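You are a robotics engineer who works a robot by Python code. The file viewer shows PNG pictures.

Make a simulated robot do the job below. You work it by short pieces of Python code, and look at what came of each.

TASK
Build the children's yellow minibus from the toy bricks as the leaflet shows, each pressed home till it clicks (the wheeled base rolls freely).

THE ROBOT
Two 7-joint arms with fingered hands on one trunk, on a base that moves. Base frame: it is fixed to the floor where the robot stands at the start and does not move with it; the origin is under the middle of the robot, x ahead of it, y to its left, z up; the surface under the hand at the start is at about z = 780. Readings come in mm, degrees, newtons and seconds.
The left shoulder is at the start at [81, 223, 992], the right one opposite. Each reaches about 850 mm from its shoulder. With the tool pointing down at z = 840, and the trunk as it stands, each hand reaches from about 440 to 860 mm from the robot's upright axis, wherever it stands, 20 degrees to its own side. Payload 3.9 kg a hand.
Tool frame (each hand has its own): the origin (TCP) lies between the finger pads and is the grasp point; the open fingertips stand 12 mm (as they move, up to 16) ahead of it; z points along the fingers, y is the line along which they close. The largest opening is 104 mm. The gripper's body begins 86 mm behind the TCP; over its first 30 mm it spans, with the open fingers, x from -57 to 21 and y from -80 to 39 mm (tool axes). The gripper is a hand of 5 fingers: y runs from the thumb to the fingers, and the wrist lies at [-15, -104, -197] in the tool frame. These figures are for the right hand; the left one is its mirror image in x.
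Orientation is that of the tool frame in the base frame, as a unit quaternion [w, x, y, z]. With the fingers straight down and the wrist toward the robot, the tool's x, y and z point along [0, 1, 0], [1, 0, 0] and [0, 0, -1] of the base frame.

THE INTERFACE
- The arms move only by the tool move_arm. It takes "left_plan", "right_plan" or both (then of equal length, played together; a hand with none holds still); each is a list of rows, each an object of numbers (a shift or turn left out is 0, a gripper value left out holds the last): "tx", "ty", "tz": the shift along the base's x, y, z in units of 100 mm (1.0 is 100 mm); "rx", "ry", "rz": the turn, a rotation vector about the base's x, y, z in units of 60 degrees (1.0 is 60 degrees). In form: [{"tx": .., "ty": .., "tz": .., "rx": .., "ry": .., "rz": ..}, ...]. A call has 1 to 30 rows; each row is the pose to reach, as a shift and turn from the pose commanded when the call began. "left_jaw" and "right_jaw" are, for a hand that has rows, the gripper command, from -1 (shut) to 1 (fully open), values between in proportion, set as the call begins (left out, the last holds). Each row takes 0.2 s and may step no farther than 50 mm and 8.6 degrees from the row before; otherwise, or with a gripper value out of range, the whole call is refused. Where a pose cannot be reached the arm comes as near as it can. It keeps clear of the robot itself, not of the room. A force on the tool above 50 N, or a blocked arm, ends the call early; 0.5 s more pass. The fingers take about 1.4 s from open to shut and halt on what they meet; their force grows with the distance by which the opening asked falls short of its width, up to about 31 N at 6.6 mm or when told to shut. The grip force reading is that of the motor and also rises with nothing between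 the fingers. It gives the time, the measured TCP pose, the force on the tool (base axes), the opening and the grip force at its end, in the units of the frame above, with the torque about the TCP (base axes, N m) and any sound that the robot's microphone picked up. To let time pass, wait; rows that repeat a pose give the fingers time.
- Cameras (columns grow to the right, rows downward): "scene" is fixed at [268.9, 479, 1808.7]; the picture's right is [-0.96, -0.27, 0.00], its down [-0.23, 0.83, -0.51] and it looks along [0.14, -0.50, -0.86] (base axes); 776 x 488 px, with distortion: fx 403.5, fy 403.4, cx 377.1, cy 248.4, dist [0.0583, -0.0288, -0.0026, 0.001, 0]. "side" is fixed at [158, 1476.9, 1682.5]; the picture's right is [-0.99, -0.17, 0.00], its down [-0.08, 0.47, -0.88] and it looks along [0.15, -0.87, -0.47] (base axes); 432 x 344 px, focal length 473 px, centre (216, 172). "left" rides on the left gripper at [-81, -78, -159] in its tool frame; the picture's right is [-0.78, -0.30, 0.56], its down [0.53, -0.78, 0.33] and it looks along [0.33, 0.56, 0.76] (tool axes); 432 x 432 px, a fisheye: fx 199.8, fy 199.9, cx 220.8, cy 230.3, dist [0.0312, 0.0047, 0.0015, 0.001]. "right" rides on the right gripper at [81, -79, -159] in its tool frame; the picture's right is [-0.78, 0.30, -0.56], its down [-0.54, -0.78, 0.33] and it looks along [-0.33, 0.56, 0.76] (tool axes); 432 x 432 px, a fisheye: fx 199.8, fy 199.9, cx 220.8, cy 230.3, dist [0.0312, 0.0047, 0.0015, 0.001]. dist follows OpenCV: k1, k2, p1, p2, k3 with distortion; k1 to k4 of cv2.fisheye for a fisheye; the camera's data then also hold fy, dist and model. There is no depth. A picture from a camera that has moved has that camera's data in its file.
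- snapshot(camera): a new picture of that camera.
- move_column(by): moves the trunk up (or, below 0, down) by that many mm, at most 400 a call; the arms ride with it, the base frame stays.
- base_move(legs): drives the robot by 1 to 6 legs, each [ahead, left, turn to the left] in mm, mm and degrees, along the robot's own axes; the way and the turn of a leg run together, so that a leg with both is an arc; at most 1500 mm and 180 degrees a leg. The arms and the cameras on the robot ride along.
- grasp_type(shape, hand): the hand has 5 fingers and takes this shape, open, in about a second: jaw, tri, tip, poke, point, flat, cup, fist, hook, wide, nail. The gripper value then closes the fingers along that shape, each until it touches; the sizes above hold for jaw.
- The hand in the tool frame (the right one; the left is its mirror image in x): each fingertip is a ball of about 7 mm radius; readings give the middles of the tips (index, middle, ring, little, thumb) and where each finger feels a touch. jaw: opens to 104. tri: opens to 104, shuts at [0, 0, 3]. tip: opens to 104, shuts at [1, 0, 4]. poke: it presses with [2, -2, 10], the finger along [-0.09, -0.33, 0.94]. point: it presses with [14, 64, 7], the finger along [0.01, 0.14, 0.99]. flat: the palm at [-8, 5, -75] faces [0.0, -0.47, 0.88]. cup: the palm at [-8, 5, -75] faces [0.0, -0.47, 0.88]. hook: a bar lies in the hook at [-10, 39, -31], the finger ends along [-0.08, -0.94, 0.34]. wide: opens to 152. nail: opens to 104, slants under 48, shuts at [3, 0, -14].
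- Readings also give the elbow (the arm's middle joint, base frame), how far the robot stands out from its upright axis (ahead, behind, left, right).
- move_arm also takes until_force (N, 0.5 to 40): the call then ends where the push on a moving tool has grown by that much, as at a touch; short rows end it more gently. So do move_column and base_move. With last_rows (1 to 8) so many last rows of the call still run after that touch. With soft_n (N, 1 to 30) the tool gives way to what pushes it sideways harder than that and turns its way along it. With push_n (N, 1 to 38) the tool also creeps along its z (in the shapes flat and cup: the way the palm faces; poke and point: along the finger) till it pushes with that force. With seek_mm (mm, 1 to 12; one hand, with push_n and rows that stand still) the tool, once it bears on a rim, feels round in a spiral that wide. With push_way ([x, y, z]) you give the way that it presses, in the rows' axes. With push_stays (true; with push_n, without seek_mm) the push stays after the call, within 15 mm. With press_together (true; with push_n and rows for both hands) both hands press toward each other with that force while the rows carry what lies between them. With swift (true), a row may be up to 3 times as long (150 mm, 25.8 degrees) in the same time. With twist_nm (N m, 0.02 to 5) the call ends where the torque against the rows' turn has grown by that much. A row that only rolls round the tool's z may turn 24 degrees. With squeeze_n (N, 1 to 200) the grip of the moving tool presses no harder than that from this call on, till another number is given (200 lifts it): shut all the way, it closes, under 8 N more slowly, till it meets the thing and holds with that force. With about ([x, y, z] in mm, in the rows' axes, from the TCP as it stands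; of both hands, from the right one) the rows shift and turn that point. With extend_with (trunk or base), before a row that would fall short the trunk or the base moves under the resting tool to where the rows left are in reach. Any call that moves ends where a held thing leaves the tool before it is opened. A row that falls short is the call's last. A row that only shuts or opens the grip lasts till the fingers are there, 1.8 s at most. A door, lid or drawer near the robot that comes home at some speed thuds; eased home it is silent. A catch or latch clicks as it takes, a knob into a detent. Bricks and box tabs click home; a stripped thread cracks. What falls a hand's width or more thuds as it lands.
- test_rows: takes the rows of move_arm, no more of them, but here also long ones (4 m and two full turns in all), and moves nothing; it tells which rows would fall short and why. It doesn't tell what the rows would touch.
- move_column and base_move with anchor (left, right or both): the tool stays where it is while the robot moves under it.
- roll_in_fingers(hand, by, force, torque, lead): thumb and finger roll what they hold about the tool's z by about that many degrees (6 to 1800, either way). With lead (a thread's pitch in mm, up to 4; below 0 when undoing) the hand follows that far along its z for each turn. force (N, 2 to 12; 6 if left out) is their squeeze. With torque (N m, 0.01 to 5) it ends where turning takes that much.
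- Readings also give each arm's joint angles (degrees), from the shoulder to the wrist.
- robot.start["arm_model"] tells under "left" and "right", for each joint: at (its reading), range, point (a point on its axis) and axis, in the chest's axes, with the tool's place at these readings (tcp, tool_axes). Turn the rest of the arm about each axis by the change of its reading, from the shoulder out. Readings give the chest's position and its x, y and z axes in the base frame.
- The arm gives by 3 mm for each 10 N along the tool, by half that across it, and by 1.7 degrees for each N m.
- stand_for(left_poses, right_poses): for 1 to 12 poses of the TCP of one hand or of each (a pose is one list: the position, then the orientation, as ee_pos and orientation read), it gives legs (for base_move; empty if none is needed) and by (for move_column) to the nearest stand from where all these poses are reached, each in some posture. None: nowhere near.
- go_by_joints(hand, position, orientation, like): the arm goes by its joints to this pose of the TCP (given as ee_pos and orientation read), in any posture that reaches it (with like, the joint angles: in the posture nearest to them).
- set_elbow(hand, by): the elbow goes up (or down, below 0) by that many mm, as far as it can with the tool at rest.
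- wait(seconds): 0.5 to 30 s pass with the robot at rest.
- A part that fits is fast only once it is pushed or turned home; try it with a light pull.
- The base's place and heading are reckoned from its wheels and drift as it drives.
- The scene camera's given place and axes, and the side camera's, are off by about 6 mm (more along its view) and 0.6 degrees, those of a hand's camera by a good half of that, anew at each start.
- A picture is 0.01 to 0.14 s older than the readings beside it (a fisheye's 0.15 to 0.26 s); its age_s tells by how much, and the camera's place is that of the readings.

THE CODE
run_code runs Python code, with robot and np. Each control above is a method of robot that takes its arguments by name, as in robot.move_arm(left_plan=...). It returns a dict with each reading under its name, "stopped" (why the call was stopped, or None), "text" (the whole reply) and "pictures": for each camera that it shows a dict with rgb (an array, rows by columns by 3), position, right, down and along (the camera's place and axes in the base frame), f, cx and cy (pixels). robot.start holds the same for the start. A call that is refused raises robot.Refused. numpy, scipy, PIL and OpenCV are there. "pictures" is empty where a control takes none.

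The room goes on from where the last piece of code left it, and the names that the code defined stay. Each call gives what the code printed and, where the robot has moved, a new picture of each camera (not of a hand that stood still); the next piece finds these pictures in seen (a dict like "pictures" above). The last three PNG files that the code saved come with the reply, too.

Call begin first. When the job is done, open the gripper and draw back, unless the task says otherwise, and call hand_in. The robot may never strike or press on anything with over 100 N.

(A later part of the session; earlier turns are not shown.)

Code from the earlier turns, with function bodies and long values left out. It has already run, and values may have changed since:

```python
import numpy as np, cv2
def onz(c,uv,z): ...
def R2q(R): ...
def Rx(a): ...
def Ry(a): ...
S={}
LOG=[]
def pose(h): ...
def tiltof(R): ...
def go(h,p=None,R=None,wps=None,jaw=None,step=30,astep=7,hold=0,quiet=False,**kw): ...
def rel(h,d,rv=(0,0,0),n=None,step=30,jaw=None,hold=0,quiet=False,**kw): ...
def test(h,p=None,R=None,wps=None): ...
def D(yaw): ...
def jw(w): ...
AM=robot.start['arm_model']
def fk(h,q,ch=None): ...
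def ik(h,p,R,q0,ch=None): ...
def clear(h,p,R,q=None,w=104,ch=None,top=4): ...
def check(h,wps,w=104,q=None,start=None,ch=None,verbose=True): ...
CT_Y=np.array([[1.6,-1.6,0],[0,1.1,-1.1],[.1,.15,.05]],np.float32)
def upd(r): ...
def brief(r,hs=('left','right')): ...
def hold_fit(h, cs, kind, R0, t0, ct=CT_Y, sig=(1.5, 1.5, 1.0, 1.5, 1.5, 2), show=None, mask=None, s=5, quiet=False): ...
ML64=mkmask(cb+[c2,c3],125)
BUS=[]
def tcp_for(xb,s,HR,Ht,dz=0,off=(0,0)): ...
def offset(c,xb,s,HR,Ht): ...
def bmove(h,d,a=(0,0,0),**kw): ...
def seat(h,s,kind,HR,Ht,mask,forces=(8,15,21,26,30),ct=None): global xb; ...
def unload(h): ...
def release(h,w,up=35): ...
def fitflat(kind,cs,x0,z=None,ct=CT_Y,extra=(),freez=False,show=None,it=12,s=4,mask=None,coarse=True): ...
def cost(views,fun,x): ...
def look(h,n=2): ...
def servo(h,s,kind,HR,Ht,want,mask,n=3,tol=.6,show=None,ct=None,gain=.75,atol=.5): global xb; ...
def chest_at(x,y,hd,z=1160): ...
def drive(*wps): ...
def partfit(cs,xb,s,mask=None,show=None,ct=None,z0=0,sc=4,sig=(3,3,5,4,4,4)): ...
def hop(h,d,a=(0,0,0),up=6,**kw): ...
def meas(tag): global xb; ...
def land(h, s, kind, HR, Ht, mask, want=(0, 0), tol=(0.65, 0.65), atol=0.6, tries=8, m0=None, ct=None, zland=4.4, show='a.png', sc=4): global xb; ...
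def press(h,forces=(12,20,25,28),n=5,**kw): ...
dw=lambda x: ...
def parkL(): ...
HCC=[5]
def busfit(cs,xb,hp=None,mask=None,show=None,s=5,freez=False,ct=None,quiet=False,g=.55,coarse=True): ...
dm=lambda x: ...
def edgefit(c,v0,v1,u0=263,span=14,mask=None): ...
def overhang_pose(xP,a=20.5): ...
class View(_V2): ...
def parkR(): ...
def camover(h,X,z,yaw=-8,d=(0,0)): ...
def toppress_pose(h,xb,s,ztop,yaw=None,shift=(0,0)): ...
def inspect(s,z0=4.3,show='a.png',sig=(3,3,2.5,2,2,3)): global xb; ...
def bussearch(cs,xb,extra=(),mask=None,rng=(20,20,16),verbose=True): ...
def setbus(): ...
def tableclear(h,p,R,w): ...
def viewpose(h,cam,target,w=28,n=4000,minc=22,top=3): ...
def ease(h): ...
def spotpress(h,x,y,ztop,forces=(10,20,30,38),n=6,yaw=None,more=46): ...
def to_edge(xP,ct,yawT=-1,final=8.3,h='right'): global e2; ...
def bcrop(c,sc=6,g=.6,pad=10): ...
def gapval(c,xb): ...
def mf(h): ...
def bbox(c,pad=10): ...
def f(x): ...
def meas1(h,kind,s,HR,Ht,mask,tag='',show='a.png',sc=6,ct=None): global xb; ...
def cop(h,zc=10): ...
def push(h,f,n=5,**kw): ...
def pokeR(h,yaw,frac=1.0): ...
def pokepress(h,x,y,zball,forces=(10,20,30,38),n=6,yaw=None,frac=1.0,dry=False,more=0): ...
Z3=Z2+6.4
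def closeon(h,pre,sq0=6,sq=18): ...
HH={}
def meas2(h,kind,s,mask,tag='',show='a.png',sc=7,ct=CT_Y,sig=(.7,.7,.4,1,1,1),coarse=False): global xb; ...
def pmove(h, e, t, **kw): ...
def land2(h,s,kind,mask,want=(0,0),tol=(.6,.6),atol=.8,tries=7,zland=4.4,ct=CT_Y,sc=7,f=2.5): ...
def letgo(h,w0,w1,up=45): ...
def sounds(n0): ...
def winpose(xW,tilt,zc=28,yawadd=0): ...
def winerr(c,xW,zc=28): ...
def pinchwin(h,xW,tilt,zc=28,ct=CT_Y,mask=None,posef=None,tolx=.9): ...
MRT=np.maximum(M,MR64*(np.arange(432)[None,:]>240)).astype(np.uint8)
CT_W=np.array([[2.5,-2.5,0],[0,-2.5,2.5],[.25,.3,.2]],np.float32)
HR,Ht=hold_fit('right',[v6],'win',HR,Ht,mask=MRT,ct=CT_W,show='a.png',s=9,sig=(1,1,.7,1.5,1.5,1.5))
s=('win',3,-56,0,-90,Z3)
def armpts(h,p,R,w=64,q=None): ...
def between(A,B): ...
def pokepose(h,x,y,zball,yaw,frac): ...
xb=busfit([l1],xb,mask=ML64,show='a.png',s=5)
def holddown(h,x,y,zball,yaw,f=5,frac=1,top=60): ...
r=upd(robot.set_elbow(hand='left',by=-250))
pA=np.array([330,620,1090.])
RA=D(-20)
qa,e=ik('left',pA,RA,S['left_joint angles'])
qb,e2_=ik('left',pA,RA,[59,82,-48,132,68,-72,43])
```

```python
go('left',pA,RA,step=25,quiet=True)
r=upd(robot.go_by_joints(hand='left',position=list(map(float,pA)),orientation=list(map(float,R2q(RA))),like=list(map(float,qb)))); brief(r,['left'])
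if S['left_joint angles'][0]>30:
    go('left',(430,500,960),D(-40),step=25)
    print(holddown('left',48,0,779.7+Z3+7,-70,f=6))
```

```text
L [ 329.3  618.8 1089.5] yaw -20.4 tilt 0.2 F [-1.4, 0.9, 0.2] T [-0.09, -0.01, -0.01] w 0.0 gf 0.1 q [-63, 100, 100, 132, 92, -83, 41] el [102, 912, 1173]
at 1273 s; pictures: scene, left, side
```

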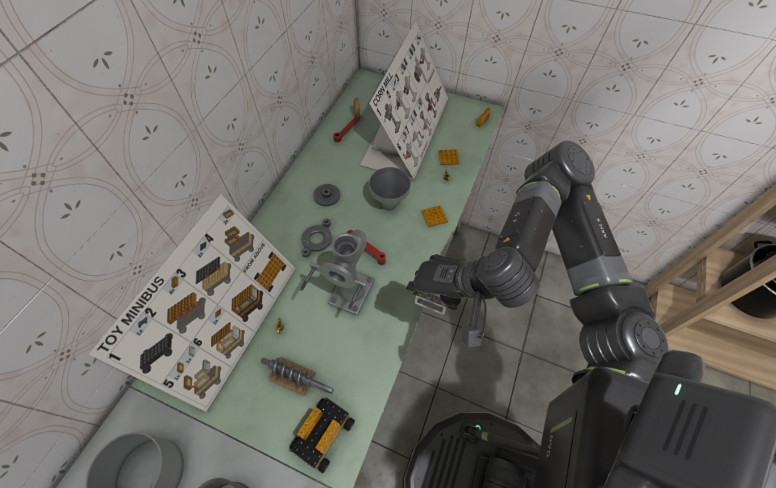

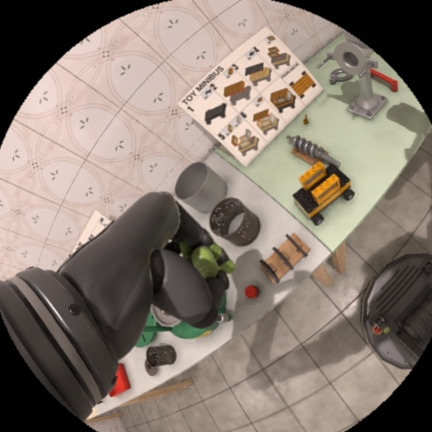

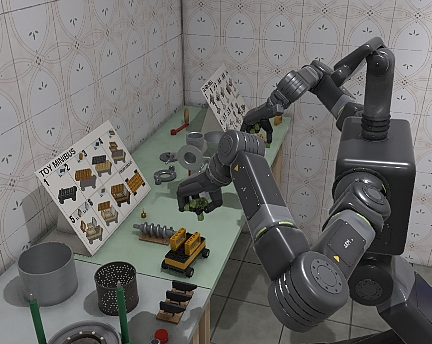

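```python
print(r['text'][:400])
pB=np.array([400,520,1020.]); RB=D(-25)
qa=np.array(S['left_joint angles']); qb,e2_=ik('left',pB,RB,[60,45,-55,125,50,-85,45]); print(np.round(qb),e2_,S['chest position'],S['trunk travel left (down, up)'])
for f_ in np.linspace(0,1,7):
    q=qa+(qb-qa)*f_; p,R,J,_=fk('left',q); print(np.round(p),round(tiltof(R)),np.round(J[3]),clear('left',p,R,q=q,w=0,top=2))
```

```text
time_s: 1273.5
left_ee_pos: [329.3, 618.8, 1089.5]
left_orientation: [-0.002, 0.821, 0.571, 0.0]
left_force: [-1.4, 0.9, 0.2]
left_ft_torque: [-0.09, -0.01, -0.01]
left_grip_width: 0.0
left_gripper_force: 0.1
left_shape: poke
left_fingertips: [[-1.7, 0.0, 3.3], [8.7, -4.4, -47.2], [25.6, -6.9, -56.7], [38.2, -7.8, -62.3], [-6.9, -2.2, -40.9]]
left_joint angles: [-62.8, 100.3, 100.1, 131.7, 91.6, -
[ 71.  51. -45. 124.  65. -94.  42.] 0.0008022043289781462 [-74.2, 388.7, 1140.0] [-288.0, 103.0]
[ 328.  621. 1091.] 0 [  99.  915. 1171.] [('press', 'lit', 176), ('other', 'mid', 232)]
[ 335.  686. 1082.] 0 [  56.  928. 1156.] [('press', 'lit', 121), ('other', 'idx', 224)]
[ 337.  722. 1056.] 4 [  35.  932. 1114.] [('press', 'lit', 88), ('other', 'idx', 206)]
[ 349.  713. 1024.] 10 [  48.  922. 1064.] [('press', 'palm', 68), ('other', 'idx', 172)]
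[ 369.  663. 1004.] 13 [  94.  899. 1029.] [('press', 'palm', 82), ('other', 'mid', 140)]
[ 389.  590. 1004.] 10 [ 160.  866. 1027.] [('other', 'mid', 139), ('bus', 'idx', 143)]
[ 400.  520. 1020.] 0 [ 225.  825. 1066.] [('bus', 'idx', 121), ('other', 'mid', 157)]
at 1273 s; pictures: none, as the robot has not moved
```

```python
go('left',(320,560,1110),D(-20),step=20)
pB=np.array([385,490,1050.]); RB=D(-25)
qa=np.array(S['left_joint angles']); qb,e2_=ik('left',pB,RB,[60,45,-55,125,50,-85,45]); print(np.round(qb),e2_)
cl=min(clear('left',*fk('left',qa+(qb-qa)*f_)[:2],q=qa+(qb-qa)*f_,w=0,top=1)[0][2] for f_ in np.linspace(0,1,9)); print('clear',cl)
if cl>70:
    try:
        r=upd(robot.go_by_joints(hand='left',position=list(map(float,pB)),orientation=list(map(float,R2q(RB))),like=list(map(float,qb)))); brief(r,['left'])
    except robot.Refused as e: print('refused',e)
```

```text
L [ 321.3  560.9 1110.8] yaw -19.6 tilt 0.3 F [-0.3, 0.0, -0.7] T [0.01, -0.01, 0.01] w 0.0 gf 0.0 q [-47, 112, 88, 132, 94, -83, 54] el [138, 886, 1221] 
[  78.   45.  -46.  124.   67. -101.   47.] 0.001071068978883108
clear 82
L [ 385.2  488.9 1050.6] yaw -25.1 tilt 0.0 F [0.1, -0.4, 0.2] T [0.01, 0.01, -0.02] w 0.0 gf 0.1 q [78, 46, -47, 125, 68, -99, 48] el [252, 800, 1085]
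at 1280 s; pictures: scene, left, side
```

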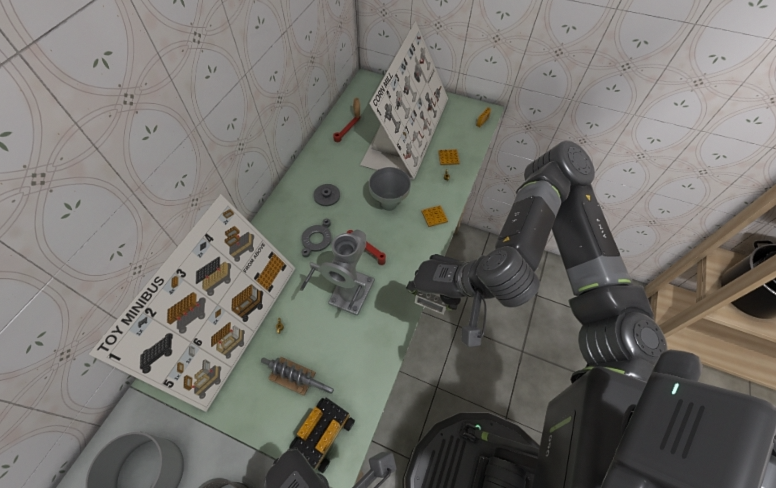

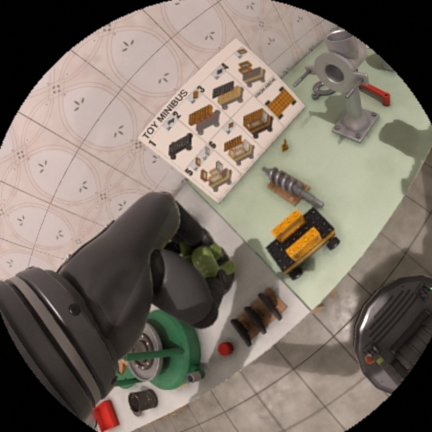

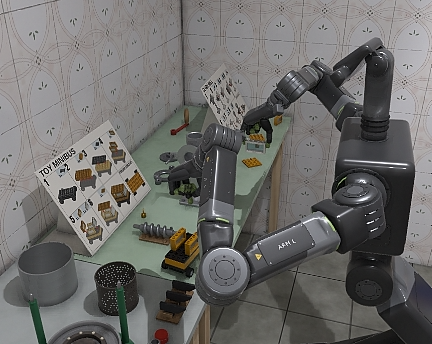

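```python
pT,RT=tcp_for(xb,s,HR,Ht)
print(test('right',wps=[((330,250,990),RT),(pT+[0,0,70],RT),(pT+[0,0,30],RT),(pT,RT)])[:250])
go('left',(430,480,960),D(-40),step=25,quiet=True)
l1=look('left'); xb=busfit([l1],xb,mask=cv2.dilate(ML64,np.ones((25,25),np.uint8)))
print(holddown('left',48,0,779.7+Z3+7,-70,f=6))
```

```text
every row is in reach
right fingertips at the last pose, as now bent (base frame): [[441.0, 338.0, 865.0], [404.0, 348.0, 927.0], [399.0, 334.0, 936.0], [394.0, 323.0, 943.0], [372.0, 359.0, 865.0]]
bus [423.   403.55  73.64] sd [0.02 0.02 0.03] rms 2.81
L [436.2 453.7 845.1] yaw -69.2 tilt 20.0 F [0.68, -0.14, 3.52] T [-0.04, 0.03, -0.01] w 0.0 gf 0.0 q [43, 47, -45, 99, 92, -50, -35] el [175, 814, 966] touch [[-2.2, 2.2, 8.1], None, None, None, None]
   left_still pressing with 6
touch at [-0.18  1.22  0.23]
True
at 1291 s; pictures: scene, left, side
```

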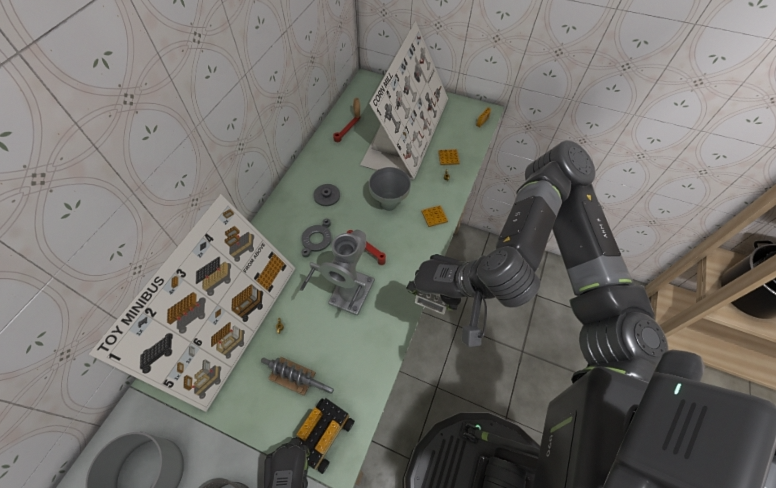

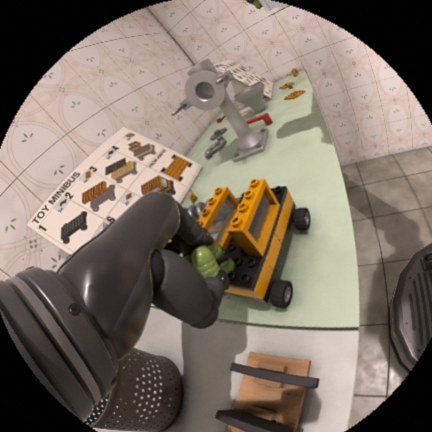

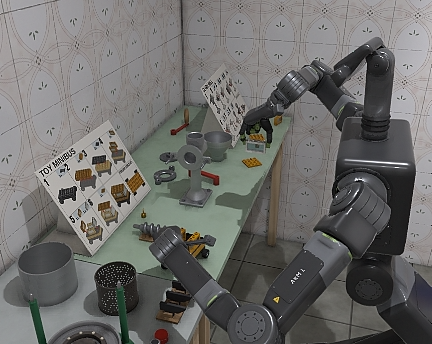

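```python
pT,RT=tcp_for(xb,s,HR,Ht,dz=28,off=(-12,0))
wps=[((320,220,990),RT),(pT+[-5,-20,35],RT),(pT,RT)]
AL=armpts('left',*pose('left'),w=0)
print([between(armpts('right',*w_),AL)[0] for w_ in wps]); check('right',wps,w=64)
go('right',wps=wps[:2],step=18,astep=5); f1_=look('right')
go('right',*wps[2],step=8,until_force=4); f2_=look('right')
HR,Ht=hold_fit('right',[f1_,f2_],'win',HR,Ht,mask=MRT,ct=CT_W,sig=(1,1,.7,1.5,1.5,1.5)); HH['right']=(HR,Ht)
HCC[0]=3
xb=busfit([f2_],xb,hp=('win',HR,Ht),mask=MRT,show='a.png',s=7); offset(f2_,xb,s,HR,Ht)
```

```text
[225, 107, 72]
to [320. 220. 990.] err 0 q [104, 35, -90, 129, 65, -103, 96] el [187, -41, 1186] [('mill', ('mid', 74)), ('bus', ('idx', 156)), ('auger', ('idx', 190))]
to [401.27 316.48 930.77] err 0 q [97, 15, -95, 105, 56, -97, 96] el [246, 60, 1155] [('bus', ('idx', 31)), ('mill', ('mid', 75)), ('auger', ('idx', 96))]
to [406.27 336.48 895.77] err 0 q [94, 11, -98, 101, 53, -95, 98] el [253, 81, 1135] [('bus', ('idx', -5)), ('auger', ('mid', 65)), ('mill', ('lit', 120))]
R [399.9 316.9 933.6] yaw -15.9 tilt 7.7 F [-0.3, 0.1, -0.3] T [0.0, 0.03, 0.0] w 56.4 gf 13.5 q [100, 14, -98, 106, 58, -96, 98] el [250, 60, 1169] touch [[0.1, 30.0, 3.7], None, None, None, [0.8, -33.2, 2.8]]
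   left_still pressing with 6
R [405.8 337.4 894.3] yaw -15.9 tilt 7.4 F [-0.7, -0.3, -0.2] T [-0.06, -0.01, 0.02] w 56.4 gf 14.1 q [95, 11, -100, 102, 54, -94, 99] el [258, 79, 1144] touch [[0.6, 30.2, 4.4], None, None, None, [0.6, -32.7, 2.9]]
   left_still pressing with 6
in hand t [ 5.15 -2.84 30.47] up [ -7.71   0.36 -56.78] x axis angle 89.81 sd [0.17 0.25 0.36 0.38 0.21 0.21] rms 1.84
bus [423.82 405.82  73.45] sd [0.04 0.05 0.05] rms 2.25
offset along,across,up [-12.98   0.14  26.59] turn [ 0.33 -0.48  0.81]
at 1299 s; pictures: scene, right, side, a.png
```

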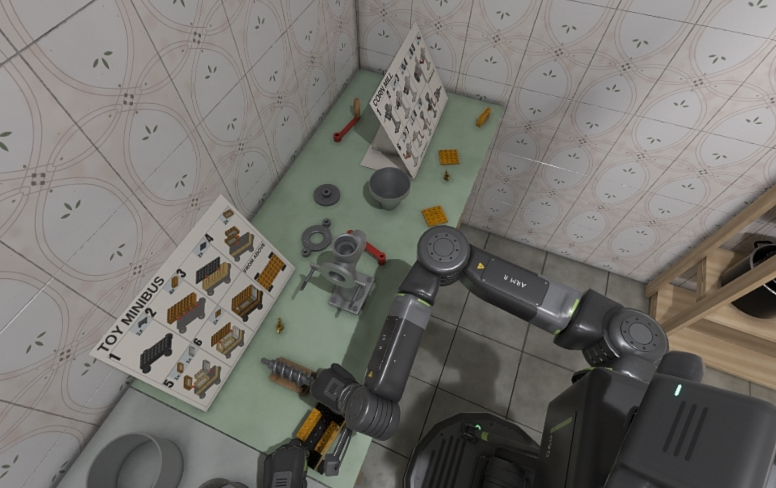

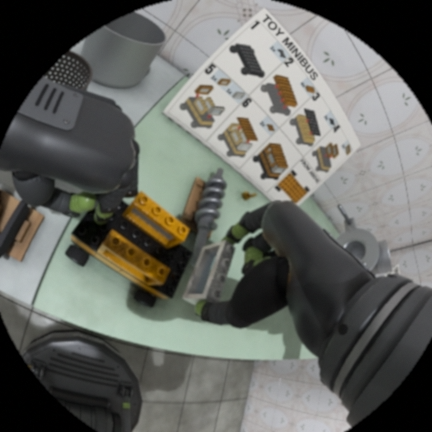

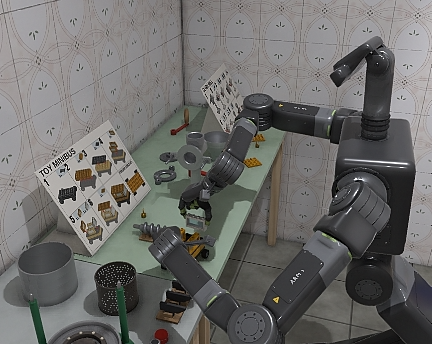

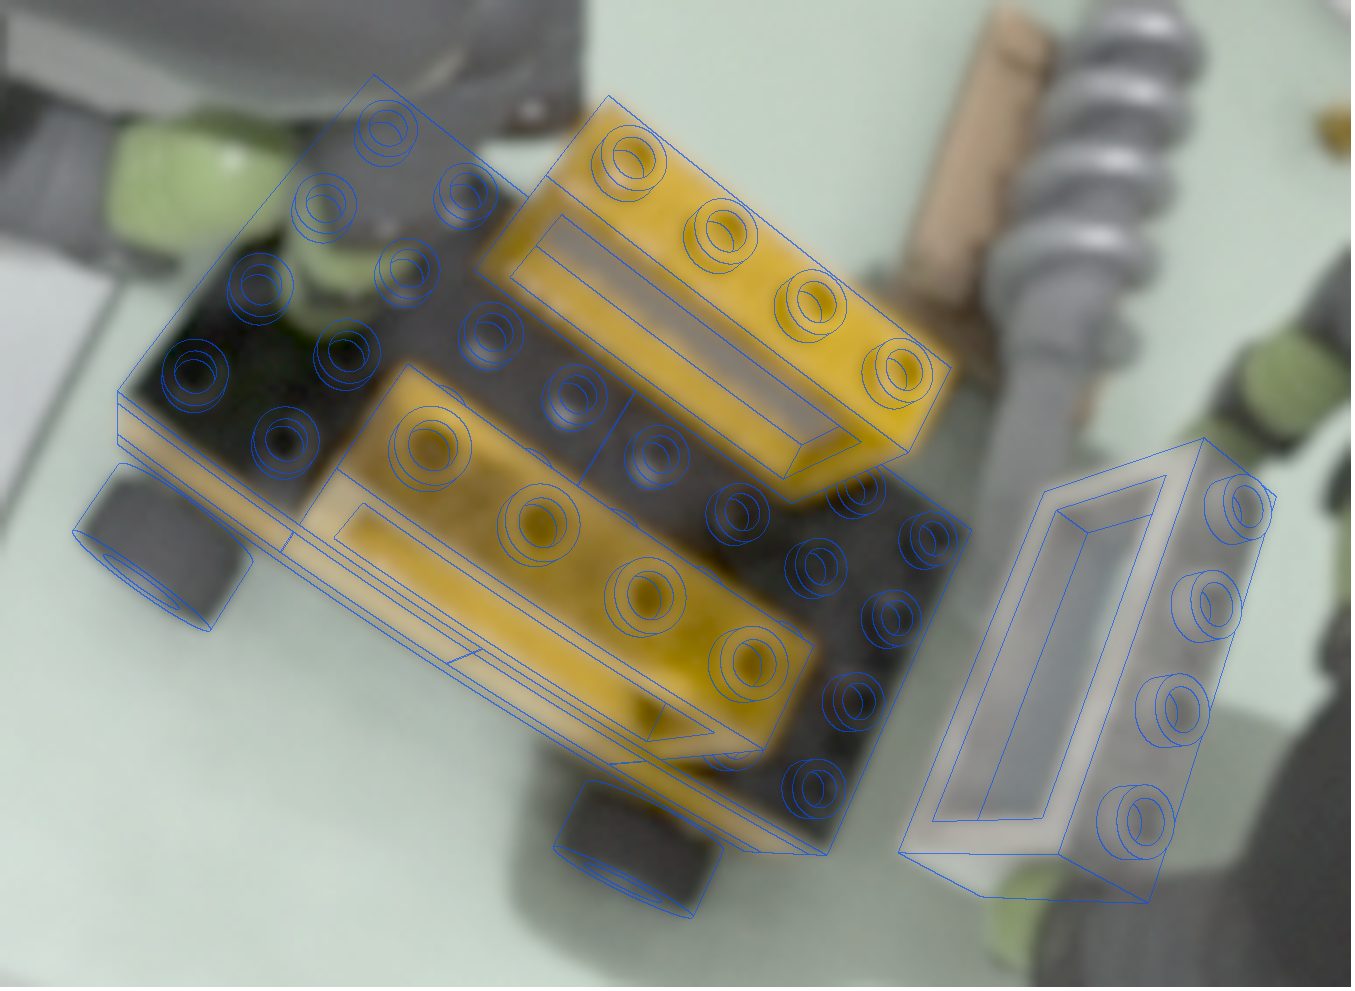

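```python
MRH=MRT.copy(); MRH[:228,:150]=1
rel('right',(0,0,0),n=2,jaw=-1,squeeze_n=20,quiet=True)
pT,RT=tcp_for(xb,s,HR,Ht,dz=13,off=(-3,0))
go('right',pT,RT,step=4,quiet=True,until_force=3)
f3_=look('right'); HR,Ht=hold_fit('right',[f3_],'win',HR,Ht,mask=MRT,ct=CT_W,sig=(.7,.7,.4,1,1,1)); HH['right']=(HR,Ht)
SIG=[(.7,.7,.4,1,1,1)]
_m2=meas2
def meas2(h,kind,s,mask,tag='',show='a.png',sc=7,ct=CT_Y,sig=None,coarse=False): return _m2(h,kind,s,mask,tag,show,sc,ct,SIG[0] if sig is None else sig,coarse)
SIG[0]=(.1,.1,.1,.15,.15,.15)
ok=land2('right',s,'win',MRH,ct=CT_W); print(ok,S['left_force'])
```

```text
in hand t [ 4.36 -2.89 30.45] up [ -7.6   -0.3  -56.79] x axis angle 90.29 sd [0.28 0.37 0.36 0.6  0.47 0.41] rms 1.88
now Ht [ 4.35 -2.9  30.45] rms 1.98 2.05 bus [423.64 405.97  73.44] offset along,across,up [-3.71 -1.12 13.84] turn [-0.43  0.33 -0.63]
try Ht [ 4.28 -2.91 30.41] rms 1.97 2.06 bus [422.81 405.29  73.64] offset along,across,up [-0.35  0.35  5.85] turn [-0.26  0.27 -0.23]
landed F2.4 Ht [ 4.3  -2.91 30.43] rms 1.82 1.96 bus [423.11 402.53  73.62] offset along,across,up [2.44 0.5  5.3 ] turn [-0.33  0.43 -0.15]
try Ht [ 4.24 -2.91 30.41] rms 2.01 2.08 bus [421.88 402.62  73.49] offset along,across,up [ 2.27 -0.12  5.56] turn [-0.62  0.13 -0.13]
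try Ht [ 4.23 -2.91 30.4 ] rms 2.11 2.21 bus [422.85 403.35  73.61] offset along,across,up [-0.32  0.03  7.04] turn [-0.18  0.39 -0.11]
landed F2.2 Ht [ 4.27 -2.9  30.42] rms 1.92 2.02 bus [422.66 402.73  73.52] offset along,across,up [ 0.32 -0.06  4.81] turn [-0.09  0.44 -0.09]
True [-1.5, -0.7, 5.6]
at 1312 s; pictures: scene, right, side, a.png
```

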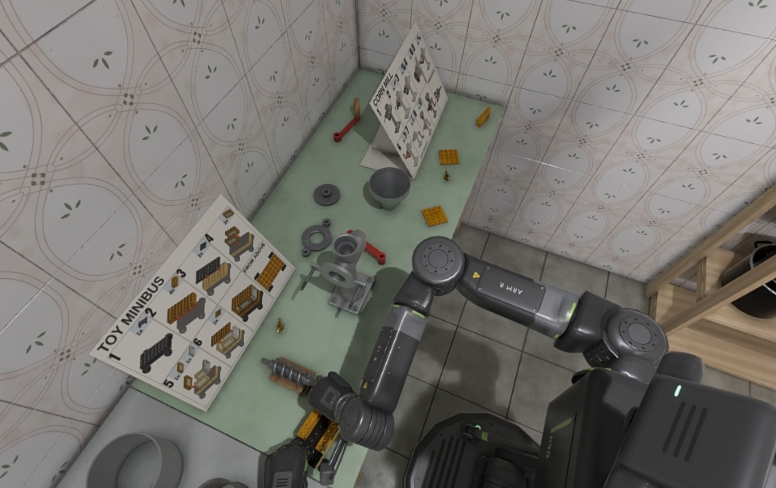

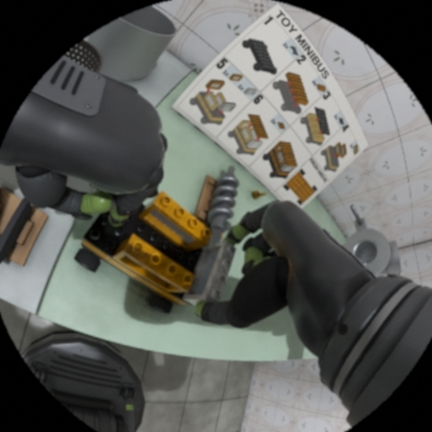

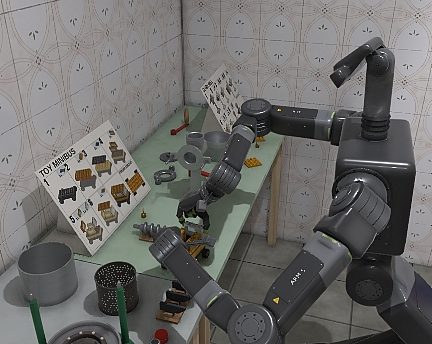

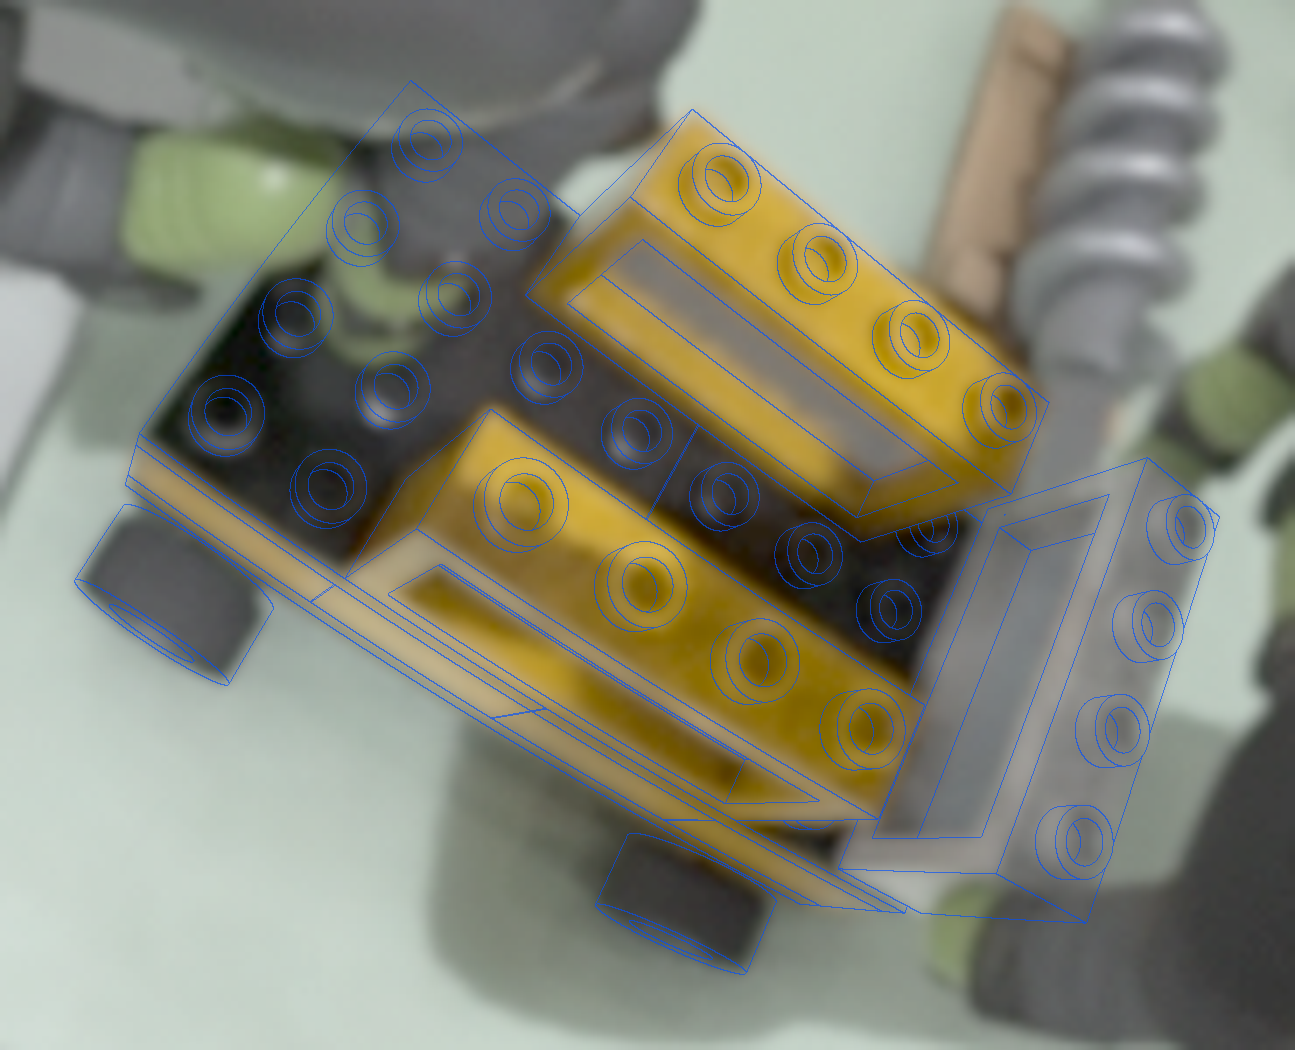

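```python
n0=len(LOG)
ok=press('right',(7,11,14,17),push_way=[0,0,-1]); print(ok,S['left_force'])
c,d,a=meas2('right','win',s,MRH,'pressed',ct=CT_W,sig=(1,1,1,2,2,2))
```

```text
push 7 [409.8 347.7 872.3] F [-0.4, -0.2, 6.3] cop [-61.06   7.93] w 55.4 [[-1.0, 30.0, 4.5], None, None, None, [0.2, -33.7, 2.9]] []
push 11 [408.9 350.  870.6] F [-0.2, 0.1, 9.7] cop [-56.85   5.92] w 55.4 [[-1.0, 28.8, 3.1], None, None, None, [-0.9, -33.8, 3.3]] []
push 14 [410.3 349.5 866.4] F [-1.4, -0.1, 14.0] cop [-53.89   4.84] w 55.4 [[-1.5, 29.1, 3.0], None, None, None, [-0.3, -34.5, 2.6]] ['heard: click']
True [0.5, 1.0, 5.9]
pressed Ht [ 2.47 -3.31 30.03] rms 2.02 2.07 bus [422.04 403.74  73.56] offset along,across,up [-1.44 -0.29 -0.49] turn [ 0.44  0.67 -0.66]
at 1316 s; pictures: scene, right, side, a.png
```

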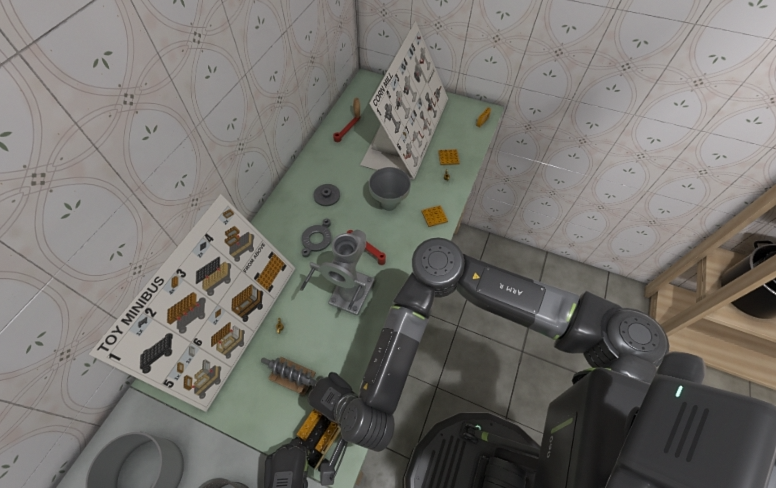

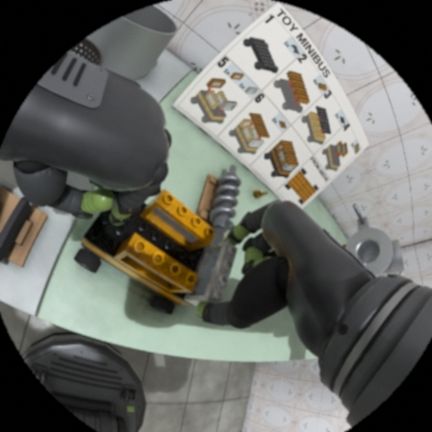

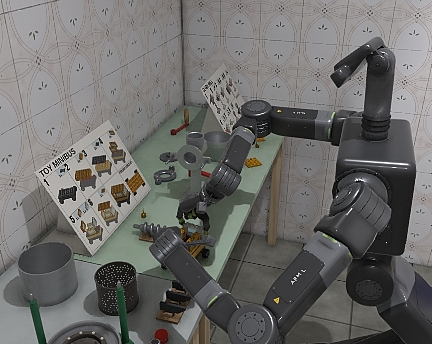

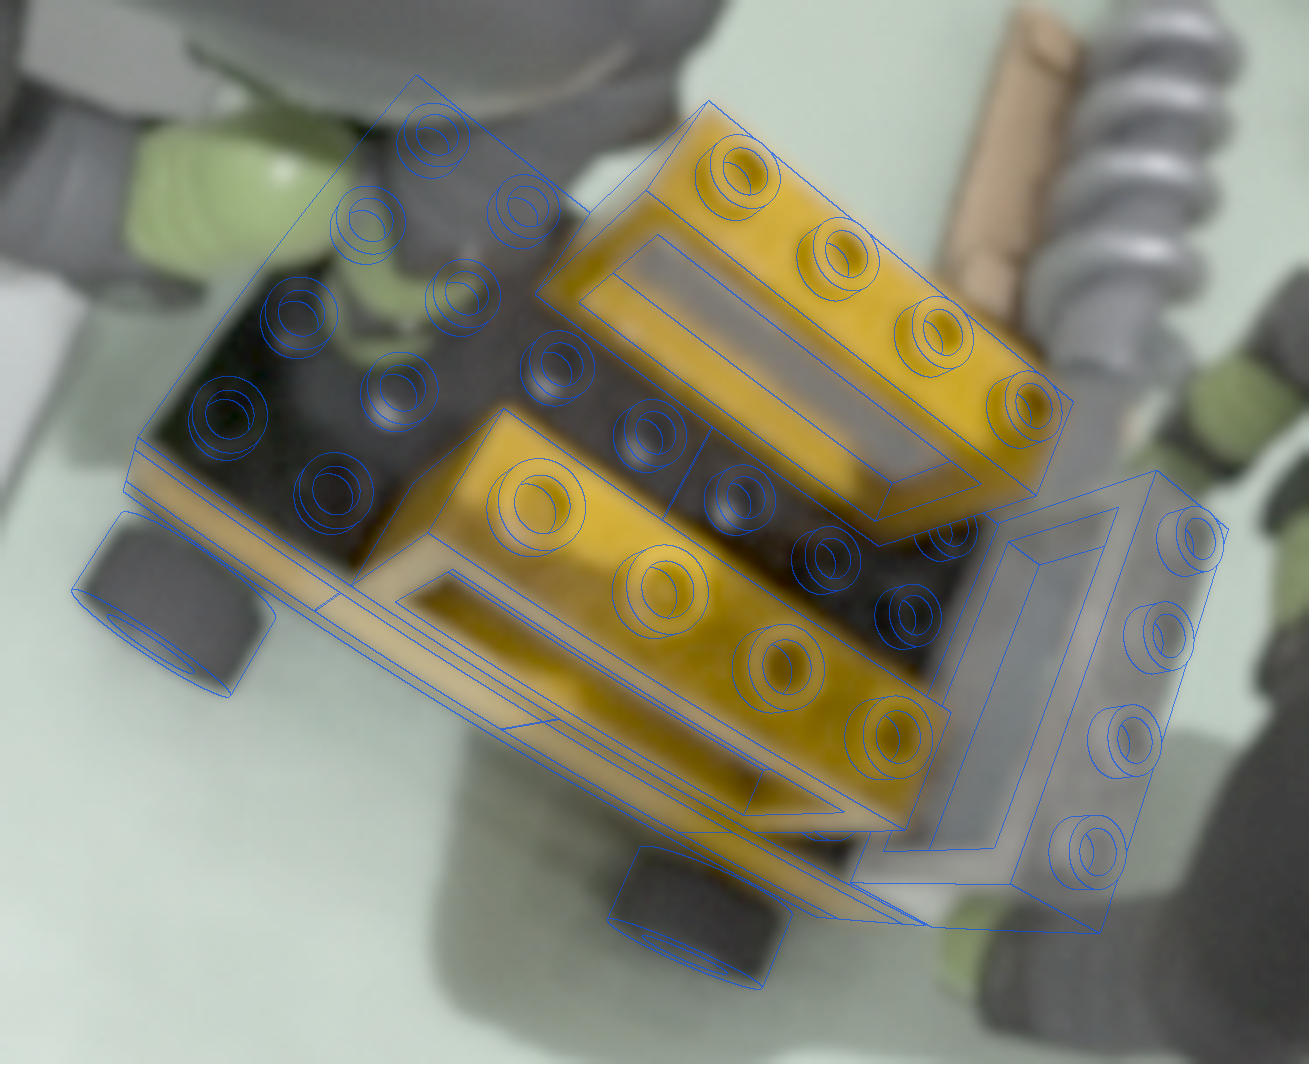

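```python
def letgo2(h,w0,w1,up=50,away=(0,0)):
    rel(h,(0,0,1.5),n=4,jaw=-1,squeeze_n=8,quiet=True); print(S[h+'_force'])
    rel(h,(0,0,0),n=3,jaw=-1,squeeze_n=3,quiet=True); print(S[h+'_force'])
    for ww in np.linspace(w0,w1,3): rel(h,(0,0,0),n=2,jaw=jw(ww),quiet=True)
    print(S.get(h+'_touch'),S[h+'_force'])
    if S.get(h+'_touch'): print('still touching'); return False
    r=bmove(h,(away[0],away[1],up),step=6,until_force=3); return not r['stopped']
ok=letgo2('right',64,82,away=(-8,0)); sounds(n0)
c=look('right'); x=partfit([c],xb,s,mask=MRH,z0=0,show='a.png',sc=6); xb=x[:3]
```

```text
[-0.7, 0.3, 10.0]
[-0.9, 0.5, 5.2]
None [0.2, 0.4, -0.7]
R [407.5 342.1 911.9] yaw -16.3 tilt 8.1 F [0.5, 0.1, -0.6] T [0.04, 0.0, 0.04] w 78.8 gf 0.1 q [97, 10, -98, 101, 56, -96, 98] el [258, 86, 1148] 
   left_still pressing with 6
sounds: [(1315.7, 'heard: click')]
bus [422.99 403.04  73.58] part offset [-1.6  -0.54  1.26] turn [-1.04  2.6  -0.08] sd [0.29 0.2  0.42 0.26 0.41 0.25] rms 2.29
at 1325 s; pictures: scene, right, side, a.png
```

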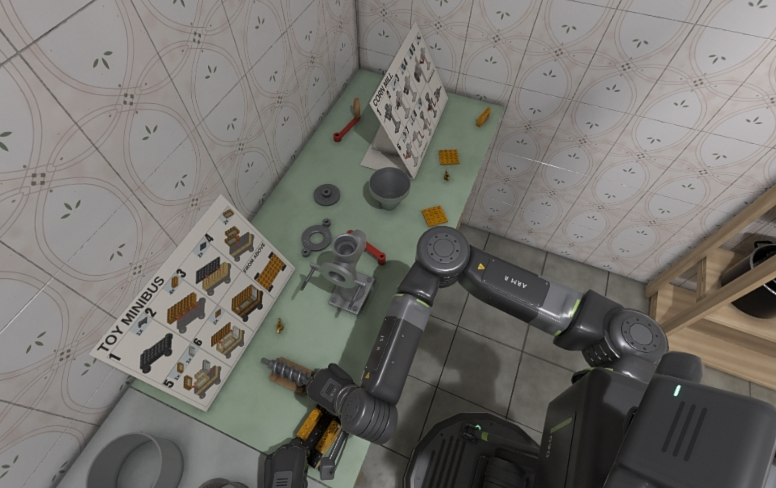

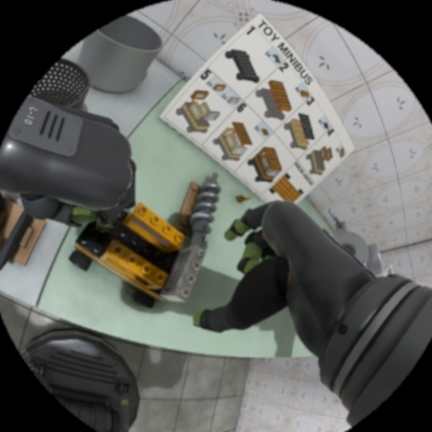

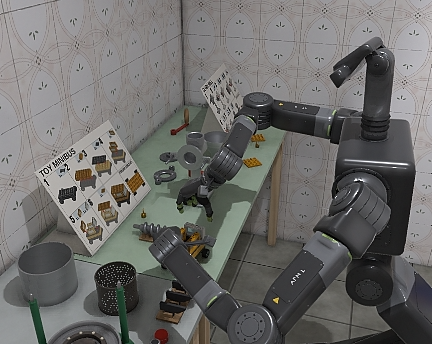

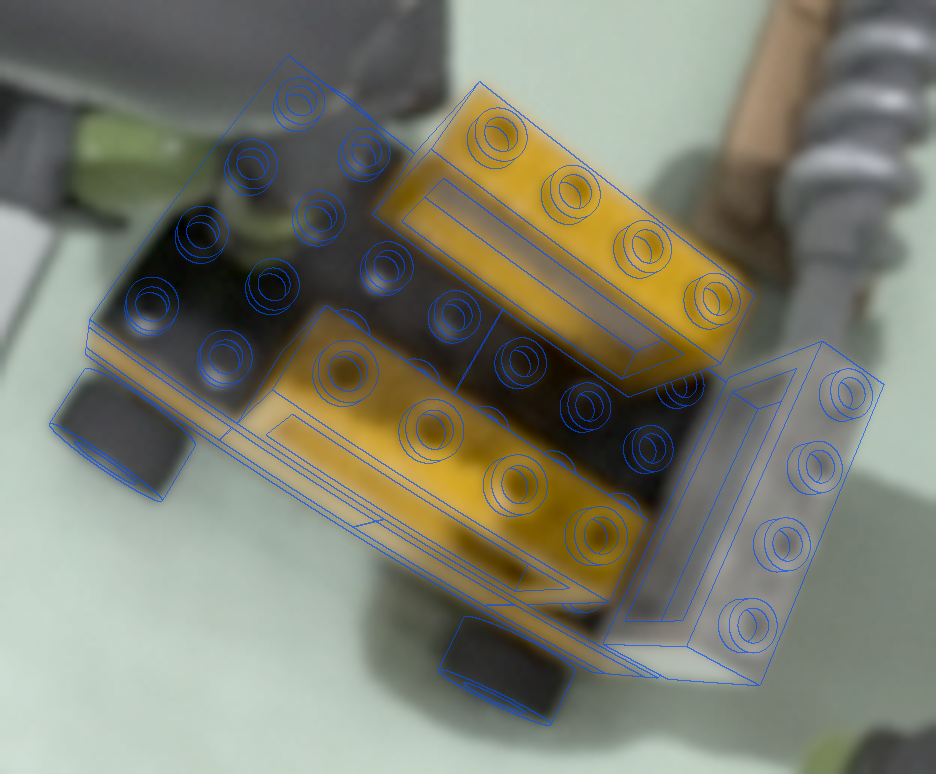

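```python
BUS.append(s); setbus(); HCC[0]=5
go('right',wps=[((370,280,970),D(-15)),((270,150,1050),D(-5))],step=25,quiet=True)
rel('left',(0,0,4),n=4,quiet=True); rel('left',(0,0,70),step=8,quiet=True)
go('left',wps=[((420,480,970),D(-40)),((360,500,1050),D(-25))],step=25)
r=drive((-45,0,-8))
xW3=np.array([220.8,-738,-108.])
pg,Rg=winpose(xW3,8)
wps=[((240,-450,1020),D(-35)),((215,-620,950),D(-75)@Ry(-8)),(pg+[-15,20,85],Rg)]
check('right',wps,w=80); print(test('right',wps=wps+[(pg,Rg)])[:200])
```

```text
L [ 361.2  500.1 1047.1] yaw -24.7 tilt 0.0 F [0.3, 0.4, 0.8] T [-0.02, 0.02, 0.02] w 0.0 gf 0.1 q [76, 48, -45, 130, 69, -100, 50] el [241, 814, 1083] 
L [ 380.5  100.1 1048.2] yaw -25.5 tilt 0.1 F [-0.2, 0.0, 0.4] T [-0.02, -0.01, -0.01] w 0.0 gf 0.2 q [76, 48, -45, 130, 69, -100, 50] el [263, 415, 1084] 
R [ 285.3 -249.6 1048.7] yaw -6.2 tilt 0.4 F [0.2, 0.2, 0.3] T [0.0, -0.03, 0.01] w 78.8 gf 0.0 q [110, 63, -80, 141, 78, -90, 76] el [68, -535, 1190] 
[-49.5, -0.9, -7.8]
to [ 240. -450. 1020.] err 0 q [107, 96, -84, 137, 69, -89, 66] el [-106, -553, 1140] [('hopper', ('idx', 152)), ('millleaf', ('idx', 193)), ('nut2', ('idx', 195))]
to [ 215. -620.  950.] err 0 q [98, 95, -93, 114, 53, -95, 81] el [-100, -554, 1139] [('rwall', ('mid', 163)), ('nut2', ('thumb', 182)), ('millleaf', ('idx', 186))]
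to [ 205.46 -719.26  896.02] err 0 q [92, 85, -97, 84, 56, -95, 97] el [-43, -558, 1137] [('rwall', ('idx', 58)), ('millleaf', ('cam', 140)), ('nut2', ('thumb', 204))]
every row is in reach
right fingertips at the last pose, as now bent (base frame): [[204.0, -783.0, 808.0], [219.0, -734.0, 860.0], [205.0, -727.0, 870.0], [196.0, -723.0, 878.0], [234.0, -693.0, 809.
at 1339 s; pictures: scene, right, left, side
```

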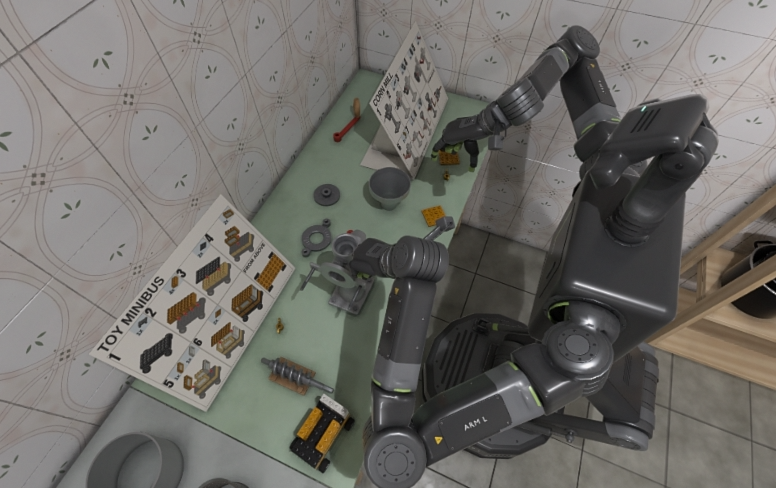

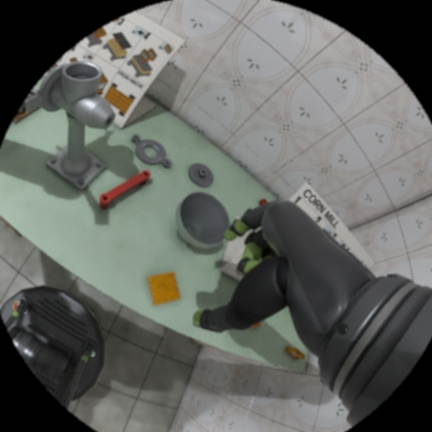

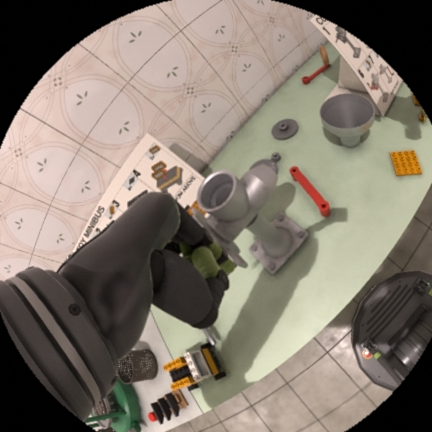

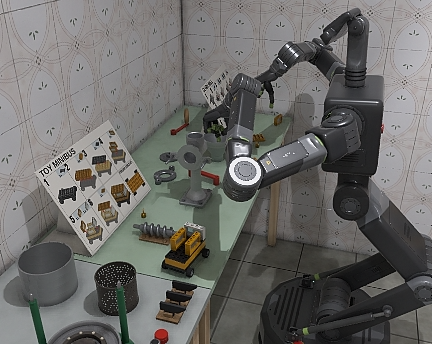

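```python
print(clear('left',*pose('left'),w=0,top=2))
go('left',(325,150,1065),D(-25),step=15)
go('right',*wps[0],step=25,jaw=jw(80),quiet=True)
go('right',*wps[1],step=20,quiet=True); v1=look('right')
go('right',*wps[2],step=12,quiet=True); v2=look('right')
xW3=fitflat('win',[v1,v2],xW3,mask=MRT); xW3=fitflat('win',[v2],xW3,mask=MRT,show='a.png',s=9)
# wall foot line
for px in((150,205),(200,207),(260,195)): print(onz(v2,np.array(px,float),779.7))
```

```text
[('mill', 'mid', 56), ('bus', 'mid', 269)]
L [ 325.7  150.8 1065.2] yaw -25.1 tilt 0.1 F [0.5, -0.1, -0.3] T [-0.01, -0.02, -0.02] w 0.0 gf 0.2 q [75, 60, -36, 140, 81, -101, 52] el [219, 463, 1098] 
win [ 225.03 -735.26 -111.64] sd [0.17 0.18 0.33] rms 1.09
win [ 225.04 -735.22 -111.56] sd [0.18 0.18 0.36] rms 1.23
[ 252.06 -817.97  779.7 ]
[ 163.25 -851.54  779.7 ]
[  -7.62 -961.2   779.7 ]
at 1350 s; pictures: scene, right, left, side, a.png
```

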